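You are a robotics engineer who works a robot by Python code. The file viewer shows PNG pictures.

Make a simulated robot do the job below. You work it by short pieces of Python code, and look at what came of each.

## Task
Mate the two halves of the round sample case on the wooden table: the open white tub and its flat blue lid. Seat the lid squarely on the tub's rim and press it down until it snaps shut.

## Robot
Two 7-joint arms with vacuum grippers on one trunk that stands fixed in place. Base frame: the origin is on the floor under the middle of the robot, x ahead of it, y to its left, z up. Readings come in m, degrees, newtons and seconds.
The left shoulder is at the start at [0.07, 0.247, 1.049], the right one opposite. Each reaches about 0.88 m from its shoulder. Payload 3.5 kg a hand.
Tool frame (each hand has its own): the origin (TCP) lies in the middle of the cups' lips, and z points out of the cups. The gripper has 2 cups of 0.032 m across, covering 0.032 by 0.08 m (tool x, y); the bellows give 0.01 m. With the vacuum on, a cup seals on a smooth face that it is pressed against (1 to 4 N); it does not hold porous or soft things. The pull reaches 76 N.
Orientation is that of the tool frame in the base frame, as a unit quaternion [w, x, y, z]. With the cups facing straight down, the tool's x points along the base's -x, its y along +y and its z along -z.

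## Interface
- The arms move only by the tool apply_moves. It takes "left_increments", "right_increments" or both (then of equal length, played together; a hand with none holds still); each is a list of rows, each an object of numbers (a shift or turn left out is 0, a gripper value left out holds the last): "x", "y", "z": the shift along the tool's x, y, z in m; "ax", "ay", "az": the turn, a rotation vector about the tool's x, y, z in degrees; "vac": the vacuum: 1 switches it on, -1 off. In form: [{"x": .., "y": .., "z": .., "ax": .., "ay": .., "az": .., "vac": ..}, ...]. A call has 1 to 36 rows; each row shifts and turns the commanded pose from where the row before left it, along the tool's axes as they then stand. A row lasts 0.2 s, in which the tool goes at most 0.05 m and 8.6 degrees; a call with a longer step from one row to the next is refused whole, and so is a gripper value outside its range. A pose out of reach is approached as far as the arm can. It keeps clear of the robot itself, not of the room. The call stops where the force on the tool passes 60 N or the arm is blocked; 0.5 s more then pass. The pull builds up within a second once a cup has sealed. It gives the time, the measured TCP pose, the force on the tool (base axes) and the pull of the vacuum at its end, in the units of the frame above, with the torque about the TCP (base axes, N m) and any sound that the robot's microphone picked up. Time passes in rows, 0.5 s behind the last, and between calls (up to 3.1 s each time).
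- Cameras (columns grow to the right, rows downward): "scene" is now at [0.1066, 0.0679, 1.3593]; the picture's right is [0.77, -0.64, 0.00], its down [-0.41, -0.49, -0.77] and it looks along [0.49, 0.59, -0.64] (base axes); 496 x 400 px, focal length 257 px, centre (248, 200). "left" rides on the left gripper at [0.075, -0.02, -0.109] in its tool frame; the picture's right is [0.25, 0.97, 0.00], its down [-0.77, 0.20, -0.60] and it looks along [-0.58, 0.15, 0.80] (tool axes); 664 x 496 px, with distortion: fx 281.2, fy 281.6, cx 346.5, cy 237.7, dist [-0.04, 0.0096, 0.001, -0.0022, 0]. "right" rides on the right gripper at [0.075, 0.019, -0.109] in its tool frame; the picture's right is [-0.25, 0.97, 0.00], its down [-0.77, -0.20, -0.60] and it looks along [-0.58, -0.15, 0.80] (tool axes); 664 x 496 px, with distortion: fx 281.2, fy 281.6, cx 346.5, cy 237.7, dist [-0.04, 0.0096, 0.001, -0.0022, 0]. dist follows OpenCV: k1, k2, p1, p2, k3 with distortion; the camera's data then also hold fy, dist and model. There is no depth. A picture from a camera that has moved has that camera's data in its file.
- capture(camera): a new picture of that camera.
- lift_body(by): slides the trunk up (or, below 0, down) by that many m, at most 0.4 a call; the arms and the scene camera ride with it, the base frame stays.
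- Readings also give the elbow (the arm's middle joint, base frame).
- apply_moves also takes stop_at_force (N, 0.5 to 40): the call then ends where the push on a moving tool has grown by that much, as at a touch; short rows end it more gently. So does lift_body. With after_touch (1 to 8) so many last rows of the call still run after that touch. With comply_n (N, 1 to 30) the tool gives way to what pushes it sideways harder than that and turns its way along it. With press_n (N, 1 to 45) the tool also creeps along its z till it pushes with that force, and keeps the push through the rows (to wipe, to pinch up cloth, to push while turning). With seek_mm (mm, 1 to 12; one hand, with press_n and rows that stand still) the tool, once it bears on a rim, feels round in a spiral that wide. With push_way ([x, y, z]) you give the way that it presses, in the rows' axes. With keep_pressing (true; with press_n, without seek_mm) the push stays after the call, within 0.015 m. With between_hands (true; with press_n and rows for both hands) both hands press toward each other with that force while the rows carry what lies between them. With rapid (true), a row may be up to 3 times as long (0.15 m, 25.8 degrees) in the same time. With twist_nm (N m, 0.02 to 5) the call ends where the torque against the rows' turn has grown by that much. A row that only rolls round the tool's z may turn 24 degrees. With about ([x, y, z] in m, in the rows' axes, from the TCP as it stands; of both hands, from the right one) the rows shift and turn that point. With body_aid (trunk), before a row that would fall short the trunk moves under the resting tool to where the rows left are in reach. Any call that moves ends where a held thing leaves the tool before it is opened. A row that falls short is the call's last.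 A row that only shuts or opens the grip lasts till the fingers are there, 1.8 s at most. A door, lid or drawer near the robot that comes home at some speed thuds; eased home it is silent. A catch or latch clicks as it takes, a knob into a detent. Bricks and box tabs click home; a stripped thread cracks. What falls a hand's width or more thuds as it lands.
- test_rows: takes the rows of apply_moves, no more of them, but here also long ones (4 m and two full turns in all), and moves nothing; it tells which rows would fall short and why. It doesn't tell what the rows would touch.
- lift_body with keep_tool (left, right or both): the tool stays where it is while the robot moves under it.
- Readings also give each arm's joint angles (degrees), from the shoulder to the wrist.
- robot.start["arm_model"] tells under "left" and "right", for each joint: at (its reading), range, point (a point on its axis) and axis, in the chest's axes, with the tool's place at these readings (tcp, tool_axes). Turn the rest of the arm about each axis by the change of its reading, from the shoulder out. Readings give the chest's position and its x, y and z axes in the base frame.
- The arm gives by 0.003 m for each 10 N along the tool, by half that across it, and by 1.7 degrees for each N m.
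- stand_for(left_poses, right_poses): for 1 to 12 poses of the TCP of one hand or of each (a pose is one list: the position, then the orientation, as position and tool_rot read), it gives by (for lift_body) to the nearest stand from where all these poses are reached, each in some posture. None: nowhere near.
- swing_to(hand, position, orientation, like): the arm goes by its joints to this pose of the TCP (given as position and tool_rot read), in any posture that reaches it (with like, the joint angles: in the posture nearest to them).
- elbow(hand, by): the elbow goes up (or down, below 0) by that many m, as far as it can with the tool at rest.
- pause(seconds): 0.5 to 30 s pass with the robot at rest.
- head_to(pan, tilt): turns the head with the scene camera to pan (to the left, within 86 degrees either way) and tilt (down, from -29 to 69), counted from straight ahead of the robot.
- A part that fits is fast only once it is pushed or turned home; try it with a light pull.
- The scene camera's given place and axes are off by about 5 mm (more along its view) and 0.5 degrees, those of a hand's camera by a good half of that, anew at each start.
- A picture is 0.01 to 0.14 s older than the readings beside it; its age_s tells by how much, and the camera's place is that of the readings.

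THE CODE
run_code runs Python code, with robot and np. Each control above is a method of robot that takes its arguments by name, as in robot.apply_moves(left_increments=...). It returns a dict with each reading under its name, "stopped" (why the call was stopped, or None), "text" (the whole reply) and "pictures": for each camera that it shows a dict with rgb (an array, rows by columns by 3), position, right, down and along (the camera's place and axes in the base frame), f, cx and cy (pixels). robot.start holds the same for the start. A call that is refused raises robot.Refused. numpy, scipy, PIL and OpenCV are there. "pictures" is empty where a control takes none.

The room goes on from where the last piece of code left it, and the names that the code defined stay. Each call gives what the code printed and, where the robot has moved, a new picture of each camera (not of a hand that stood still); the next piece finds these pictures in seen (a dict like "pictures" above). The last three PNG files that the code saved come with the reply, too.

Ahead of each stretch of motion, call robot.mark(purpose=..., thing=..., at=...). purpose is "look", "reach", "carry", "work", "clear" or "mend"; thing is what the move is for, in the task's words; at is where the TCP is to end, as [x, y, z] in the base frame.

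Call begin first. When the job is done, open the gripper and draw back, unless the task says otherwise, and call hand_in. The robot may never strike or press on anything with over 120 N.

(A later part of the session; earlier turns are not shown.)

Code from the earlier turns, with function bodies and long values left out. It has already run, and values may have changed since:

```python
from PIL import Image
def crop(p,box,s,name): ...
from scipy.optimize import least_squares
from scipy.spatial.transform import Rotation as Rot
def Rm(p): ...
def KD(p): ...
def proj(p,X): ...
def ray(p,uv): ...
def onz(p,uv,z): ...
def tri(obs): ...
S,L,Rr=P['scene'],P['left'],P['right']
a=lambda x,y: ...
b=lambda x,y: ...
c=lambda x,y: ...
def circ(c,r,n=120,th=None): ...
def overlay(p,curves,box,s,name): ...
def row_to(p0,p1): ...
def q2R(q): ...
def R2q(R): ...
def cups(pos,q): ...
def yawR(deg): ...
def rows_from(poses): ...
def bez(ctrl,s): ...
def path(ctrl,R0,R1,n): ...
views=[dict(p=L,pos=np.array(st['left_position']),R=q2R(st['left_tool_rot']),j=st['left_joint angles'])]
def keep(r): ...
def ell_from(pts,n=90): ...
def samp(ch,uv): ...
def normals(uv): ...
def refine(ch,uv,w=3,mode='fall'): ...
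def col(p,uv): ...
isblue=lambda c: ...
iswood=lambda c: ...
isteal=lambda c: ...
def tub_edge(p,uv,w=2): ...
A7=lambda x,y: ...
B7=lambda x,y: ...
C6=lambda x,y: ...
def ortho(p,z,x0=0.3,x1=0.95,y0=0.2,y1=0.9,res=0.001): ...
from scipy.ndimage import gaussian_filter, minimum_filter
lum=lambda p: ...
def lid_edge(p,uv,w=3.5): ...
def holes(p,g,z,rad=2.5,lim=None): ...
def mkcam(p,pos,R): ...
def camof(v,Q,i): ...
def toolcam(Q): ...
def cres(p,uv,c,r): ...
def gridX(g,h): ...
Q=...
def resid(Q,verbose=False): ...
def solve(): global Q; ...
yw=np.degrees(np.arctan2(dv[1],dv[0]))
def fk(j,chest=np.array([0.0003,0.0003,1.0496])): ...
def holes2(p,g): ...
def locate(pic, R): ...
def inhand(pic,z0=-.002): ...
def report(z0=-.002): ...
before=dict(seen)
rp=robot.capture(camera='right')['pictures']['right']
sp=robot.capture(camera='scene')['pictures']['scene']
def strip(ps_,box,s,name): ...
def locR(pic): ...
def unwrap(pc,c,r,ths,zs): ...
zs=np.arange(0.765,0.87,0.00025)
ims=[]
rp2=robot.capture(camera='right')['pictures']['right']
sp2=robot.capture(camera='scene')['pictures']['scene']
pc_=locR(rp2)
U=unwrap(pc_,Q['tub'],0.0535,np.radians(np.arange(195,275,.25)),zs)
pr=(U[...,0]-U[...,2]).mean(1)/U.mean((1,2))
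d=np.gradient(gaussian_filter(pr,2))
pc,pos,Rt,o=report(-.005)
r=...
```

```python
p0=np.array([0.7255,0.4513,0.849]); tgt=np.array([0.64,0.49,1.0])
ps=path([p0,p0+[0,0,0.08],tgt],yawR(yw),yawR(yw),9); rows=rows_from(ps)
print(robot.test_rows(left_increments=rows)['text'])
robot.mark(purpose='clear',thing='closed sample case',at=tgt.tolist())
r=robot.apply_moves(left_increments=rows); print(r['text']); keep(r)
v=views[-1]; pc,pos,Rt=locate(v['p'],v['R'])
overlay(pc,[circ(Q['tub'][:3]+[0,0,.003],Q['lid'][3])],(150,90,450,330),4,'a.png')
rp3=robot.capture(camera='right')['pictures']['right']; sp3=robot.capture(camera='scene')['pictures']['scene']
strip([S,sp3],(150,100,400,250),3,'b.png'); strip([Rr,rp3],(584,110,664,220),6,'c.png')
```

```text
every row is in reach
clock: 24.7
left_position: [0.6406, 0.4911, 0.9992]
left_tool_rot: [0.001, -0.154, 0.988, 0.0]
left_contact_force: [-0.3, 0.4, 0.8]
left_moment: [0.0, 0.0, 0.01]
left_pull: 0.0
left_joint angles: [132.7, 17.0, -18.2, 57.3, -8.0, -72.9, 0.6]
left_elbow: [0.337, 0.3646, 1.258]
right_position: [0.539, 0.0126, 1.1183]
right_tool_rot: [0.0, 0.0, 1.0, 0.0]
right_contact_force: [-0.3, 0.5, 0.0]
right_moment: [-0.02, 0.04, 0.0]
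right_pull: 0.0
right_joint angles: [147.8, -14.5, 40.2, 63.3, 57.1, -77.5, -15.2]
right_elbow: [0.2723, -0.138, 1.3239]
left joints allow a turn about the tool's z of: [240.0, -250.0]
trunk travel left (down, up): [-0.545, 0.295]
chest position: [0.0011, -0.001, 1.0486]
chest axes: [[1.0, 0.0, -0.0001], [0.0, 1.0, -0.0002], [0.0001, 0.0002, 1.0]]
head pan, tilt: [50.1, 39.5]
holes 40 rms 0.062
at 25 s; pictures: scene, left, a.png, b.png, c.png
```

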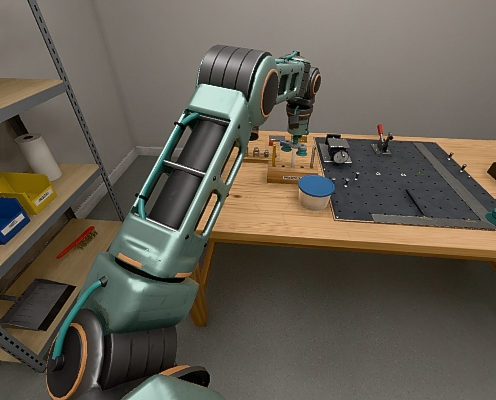

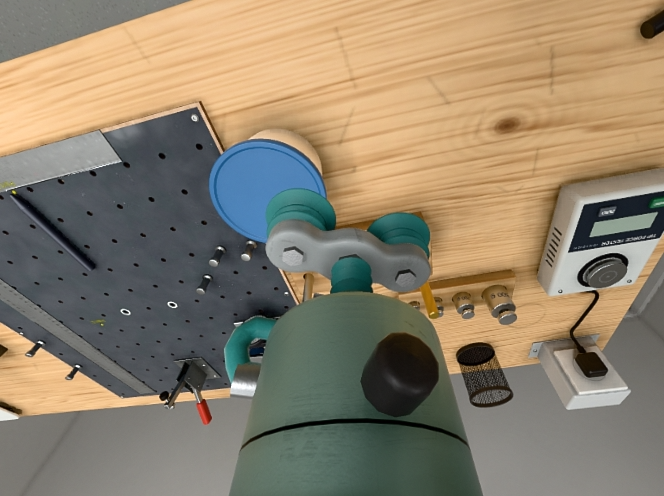

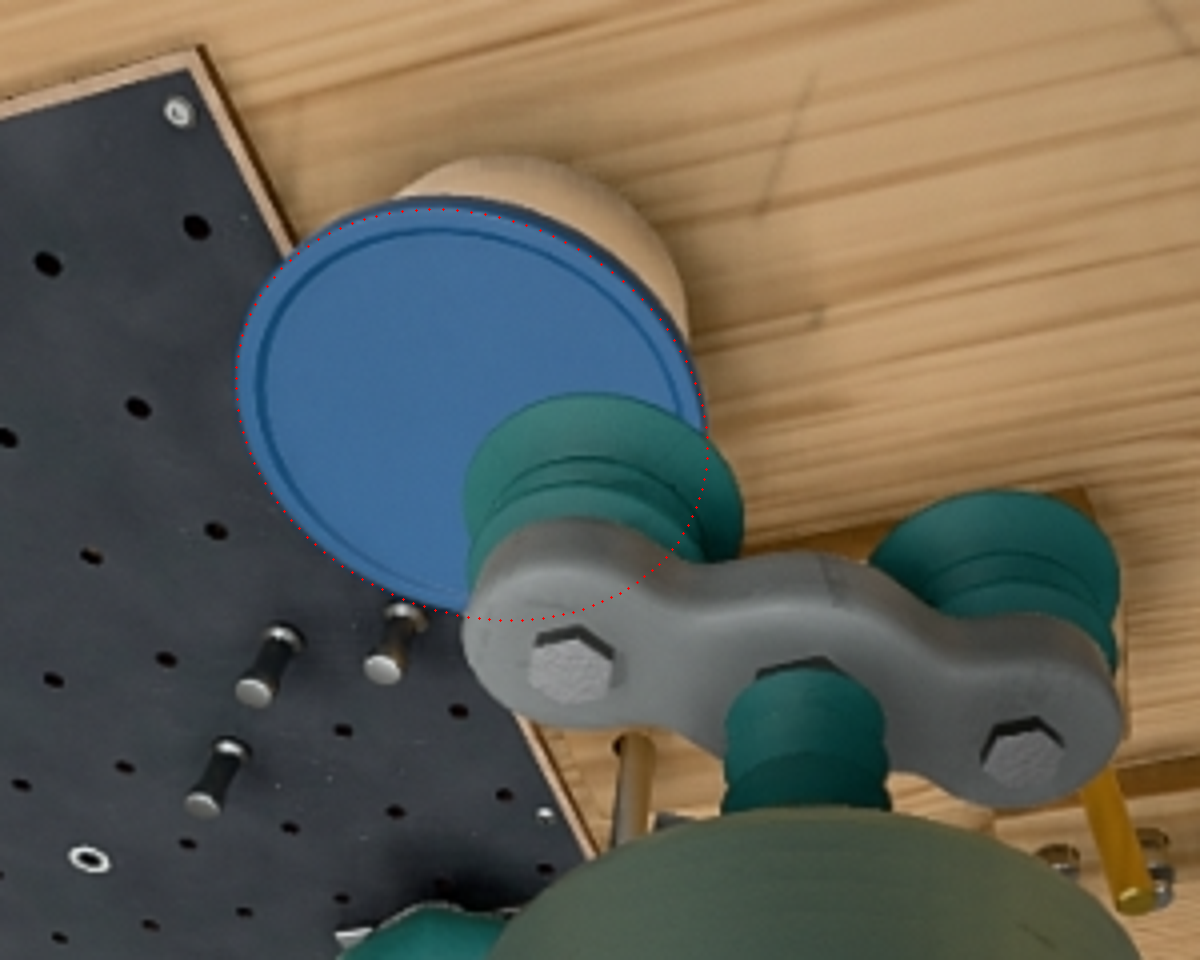

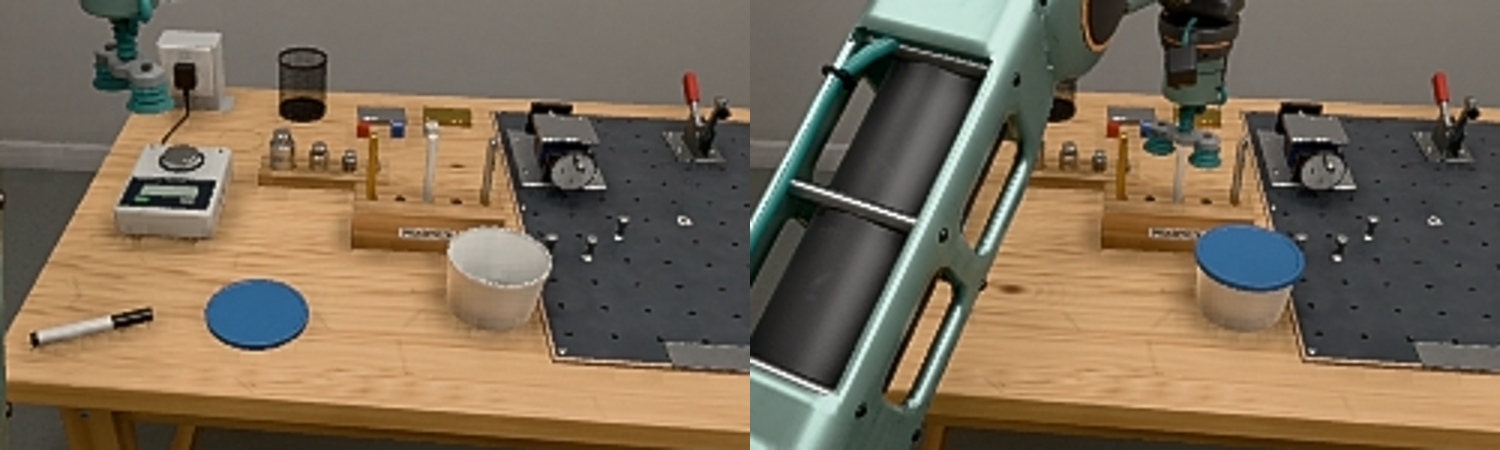

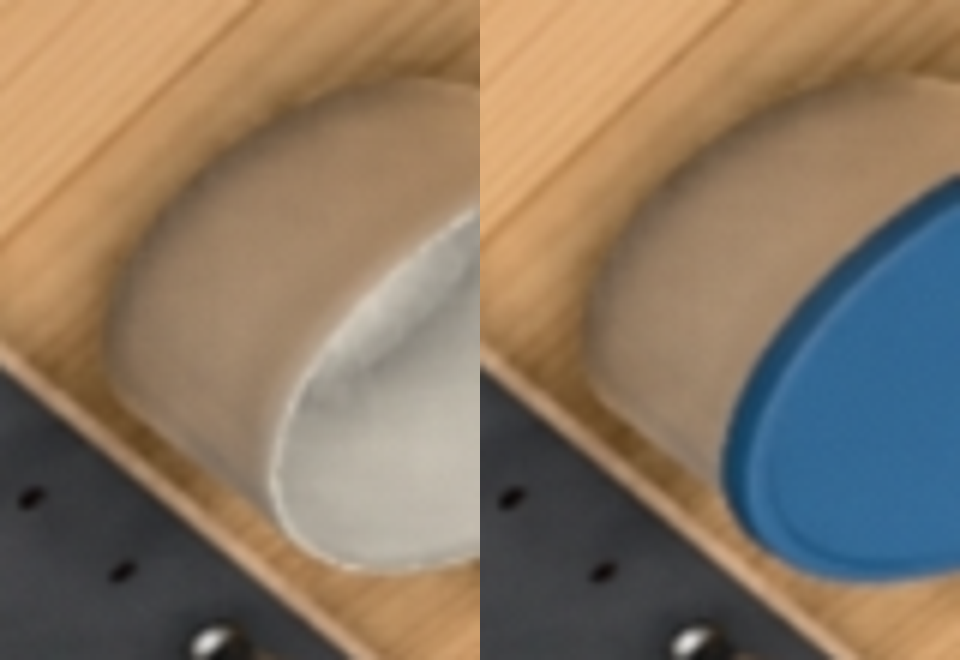

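Request:
hand_in()

```text
Handed in.
```

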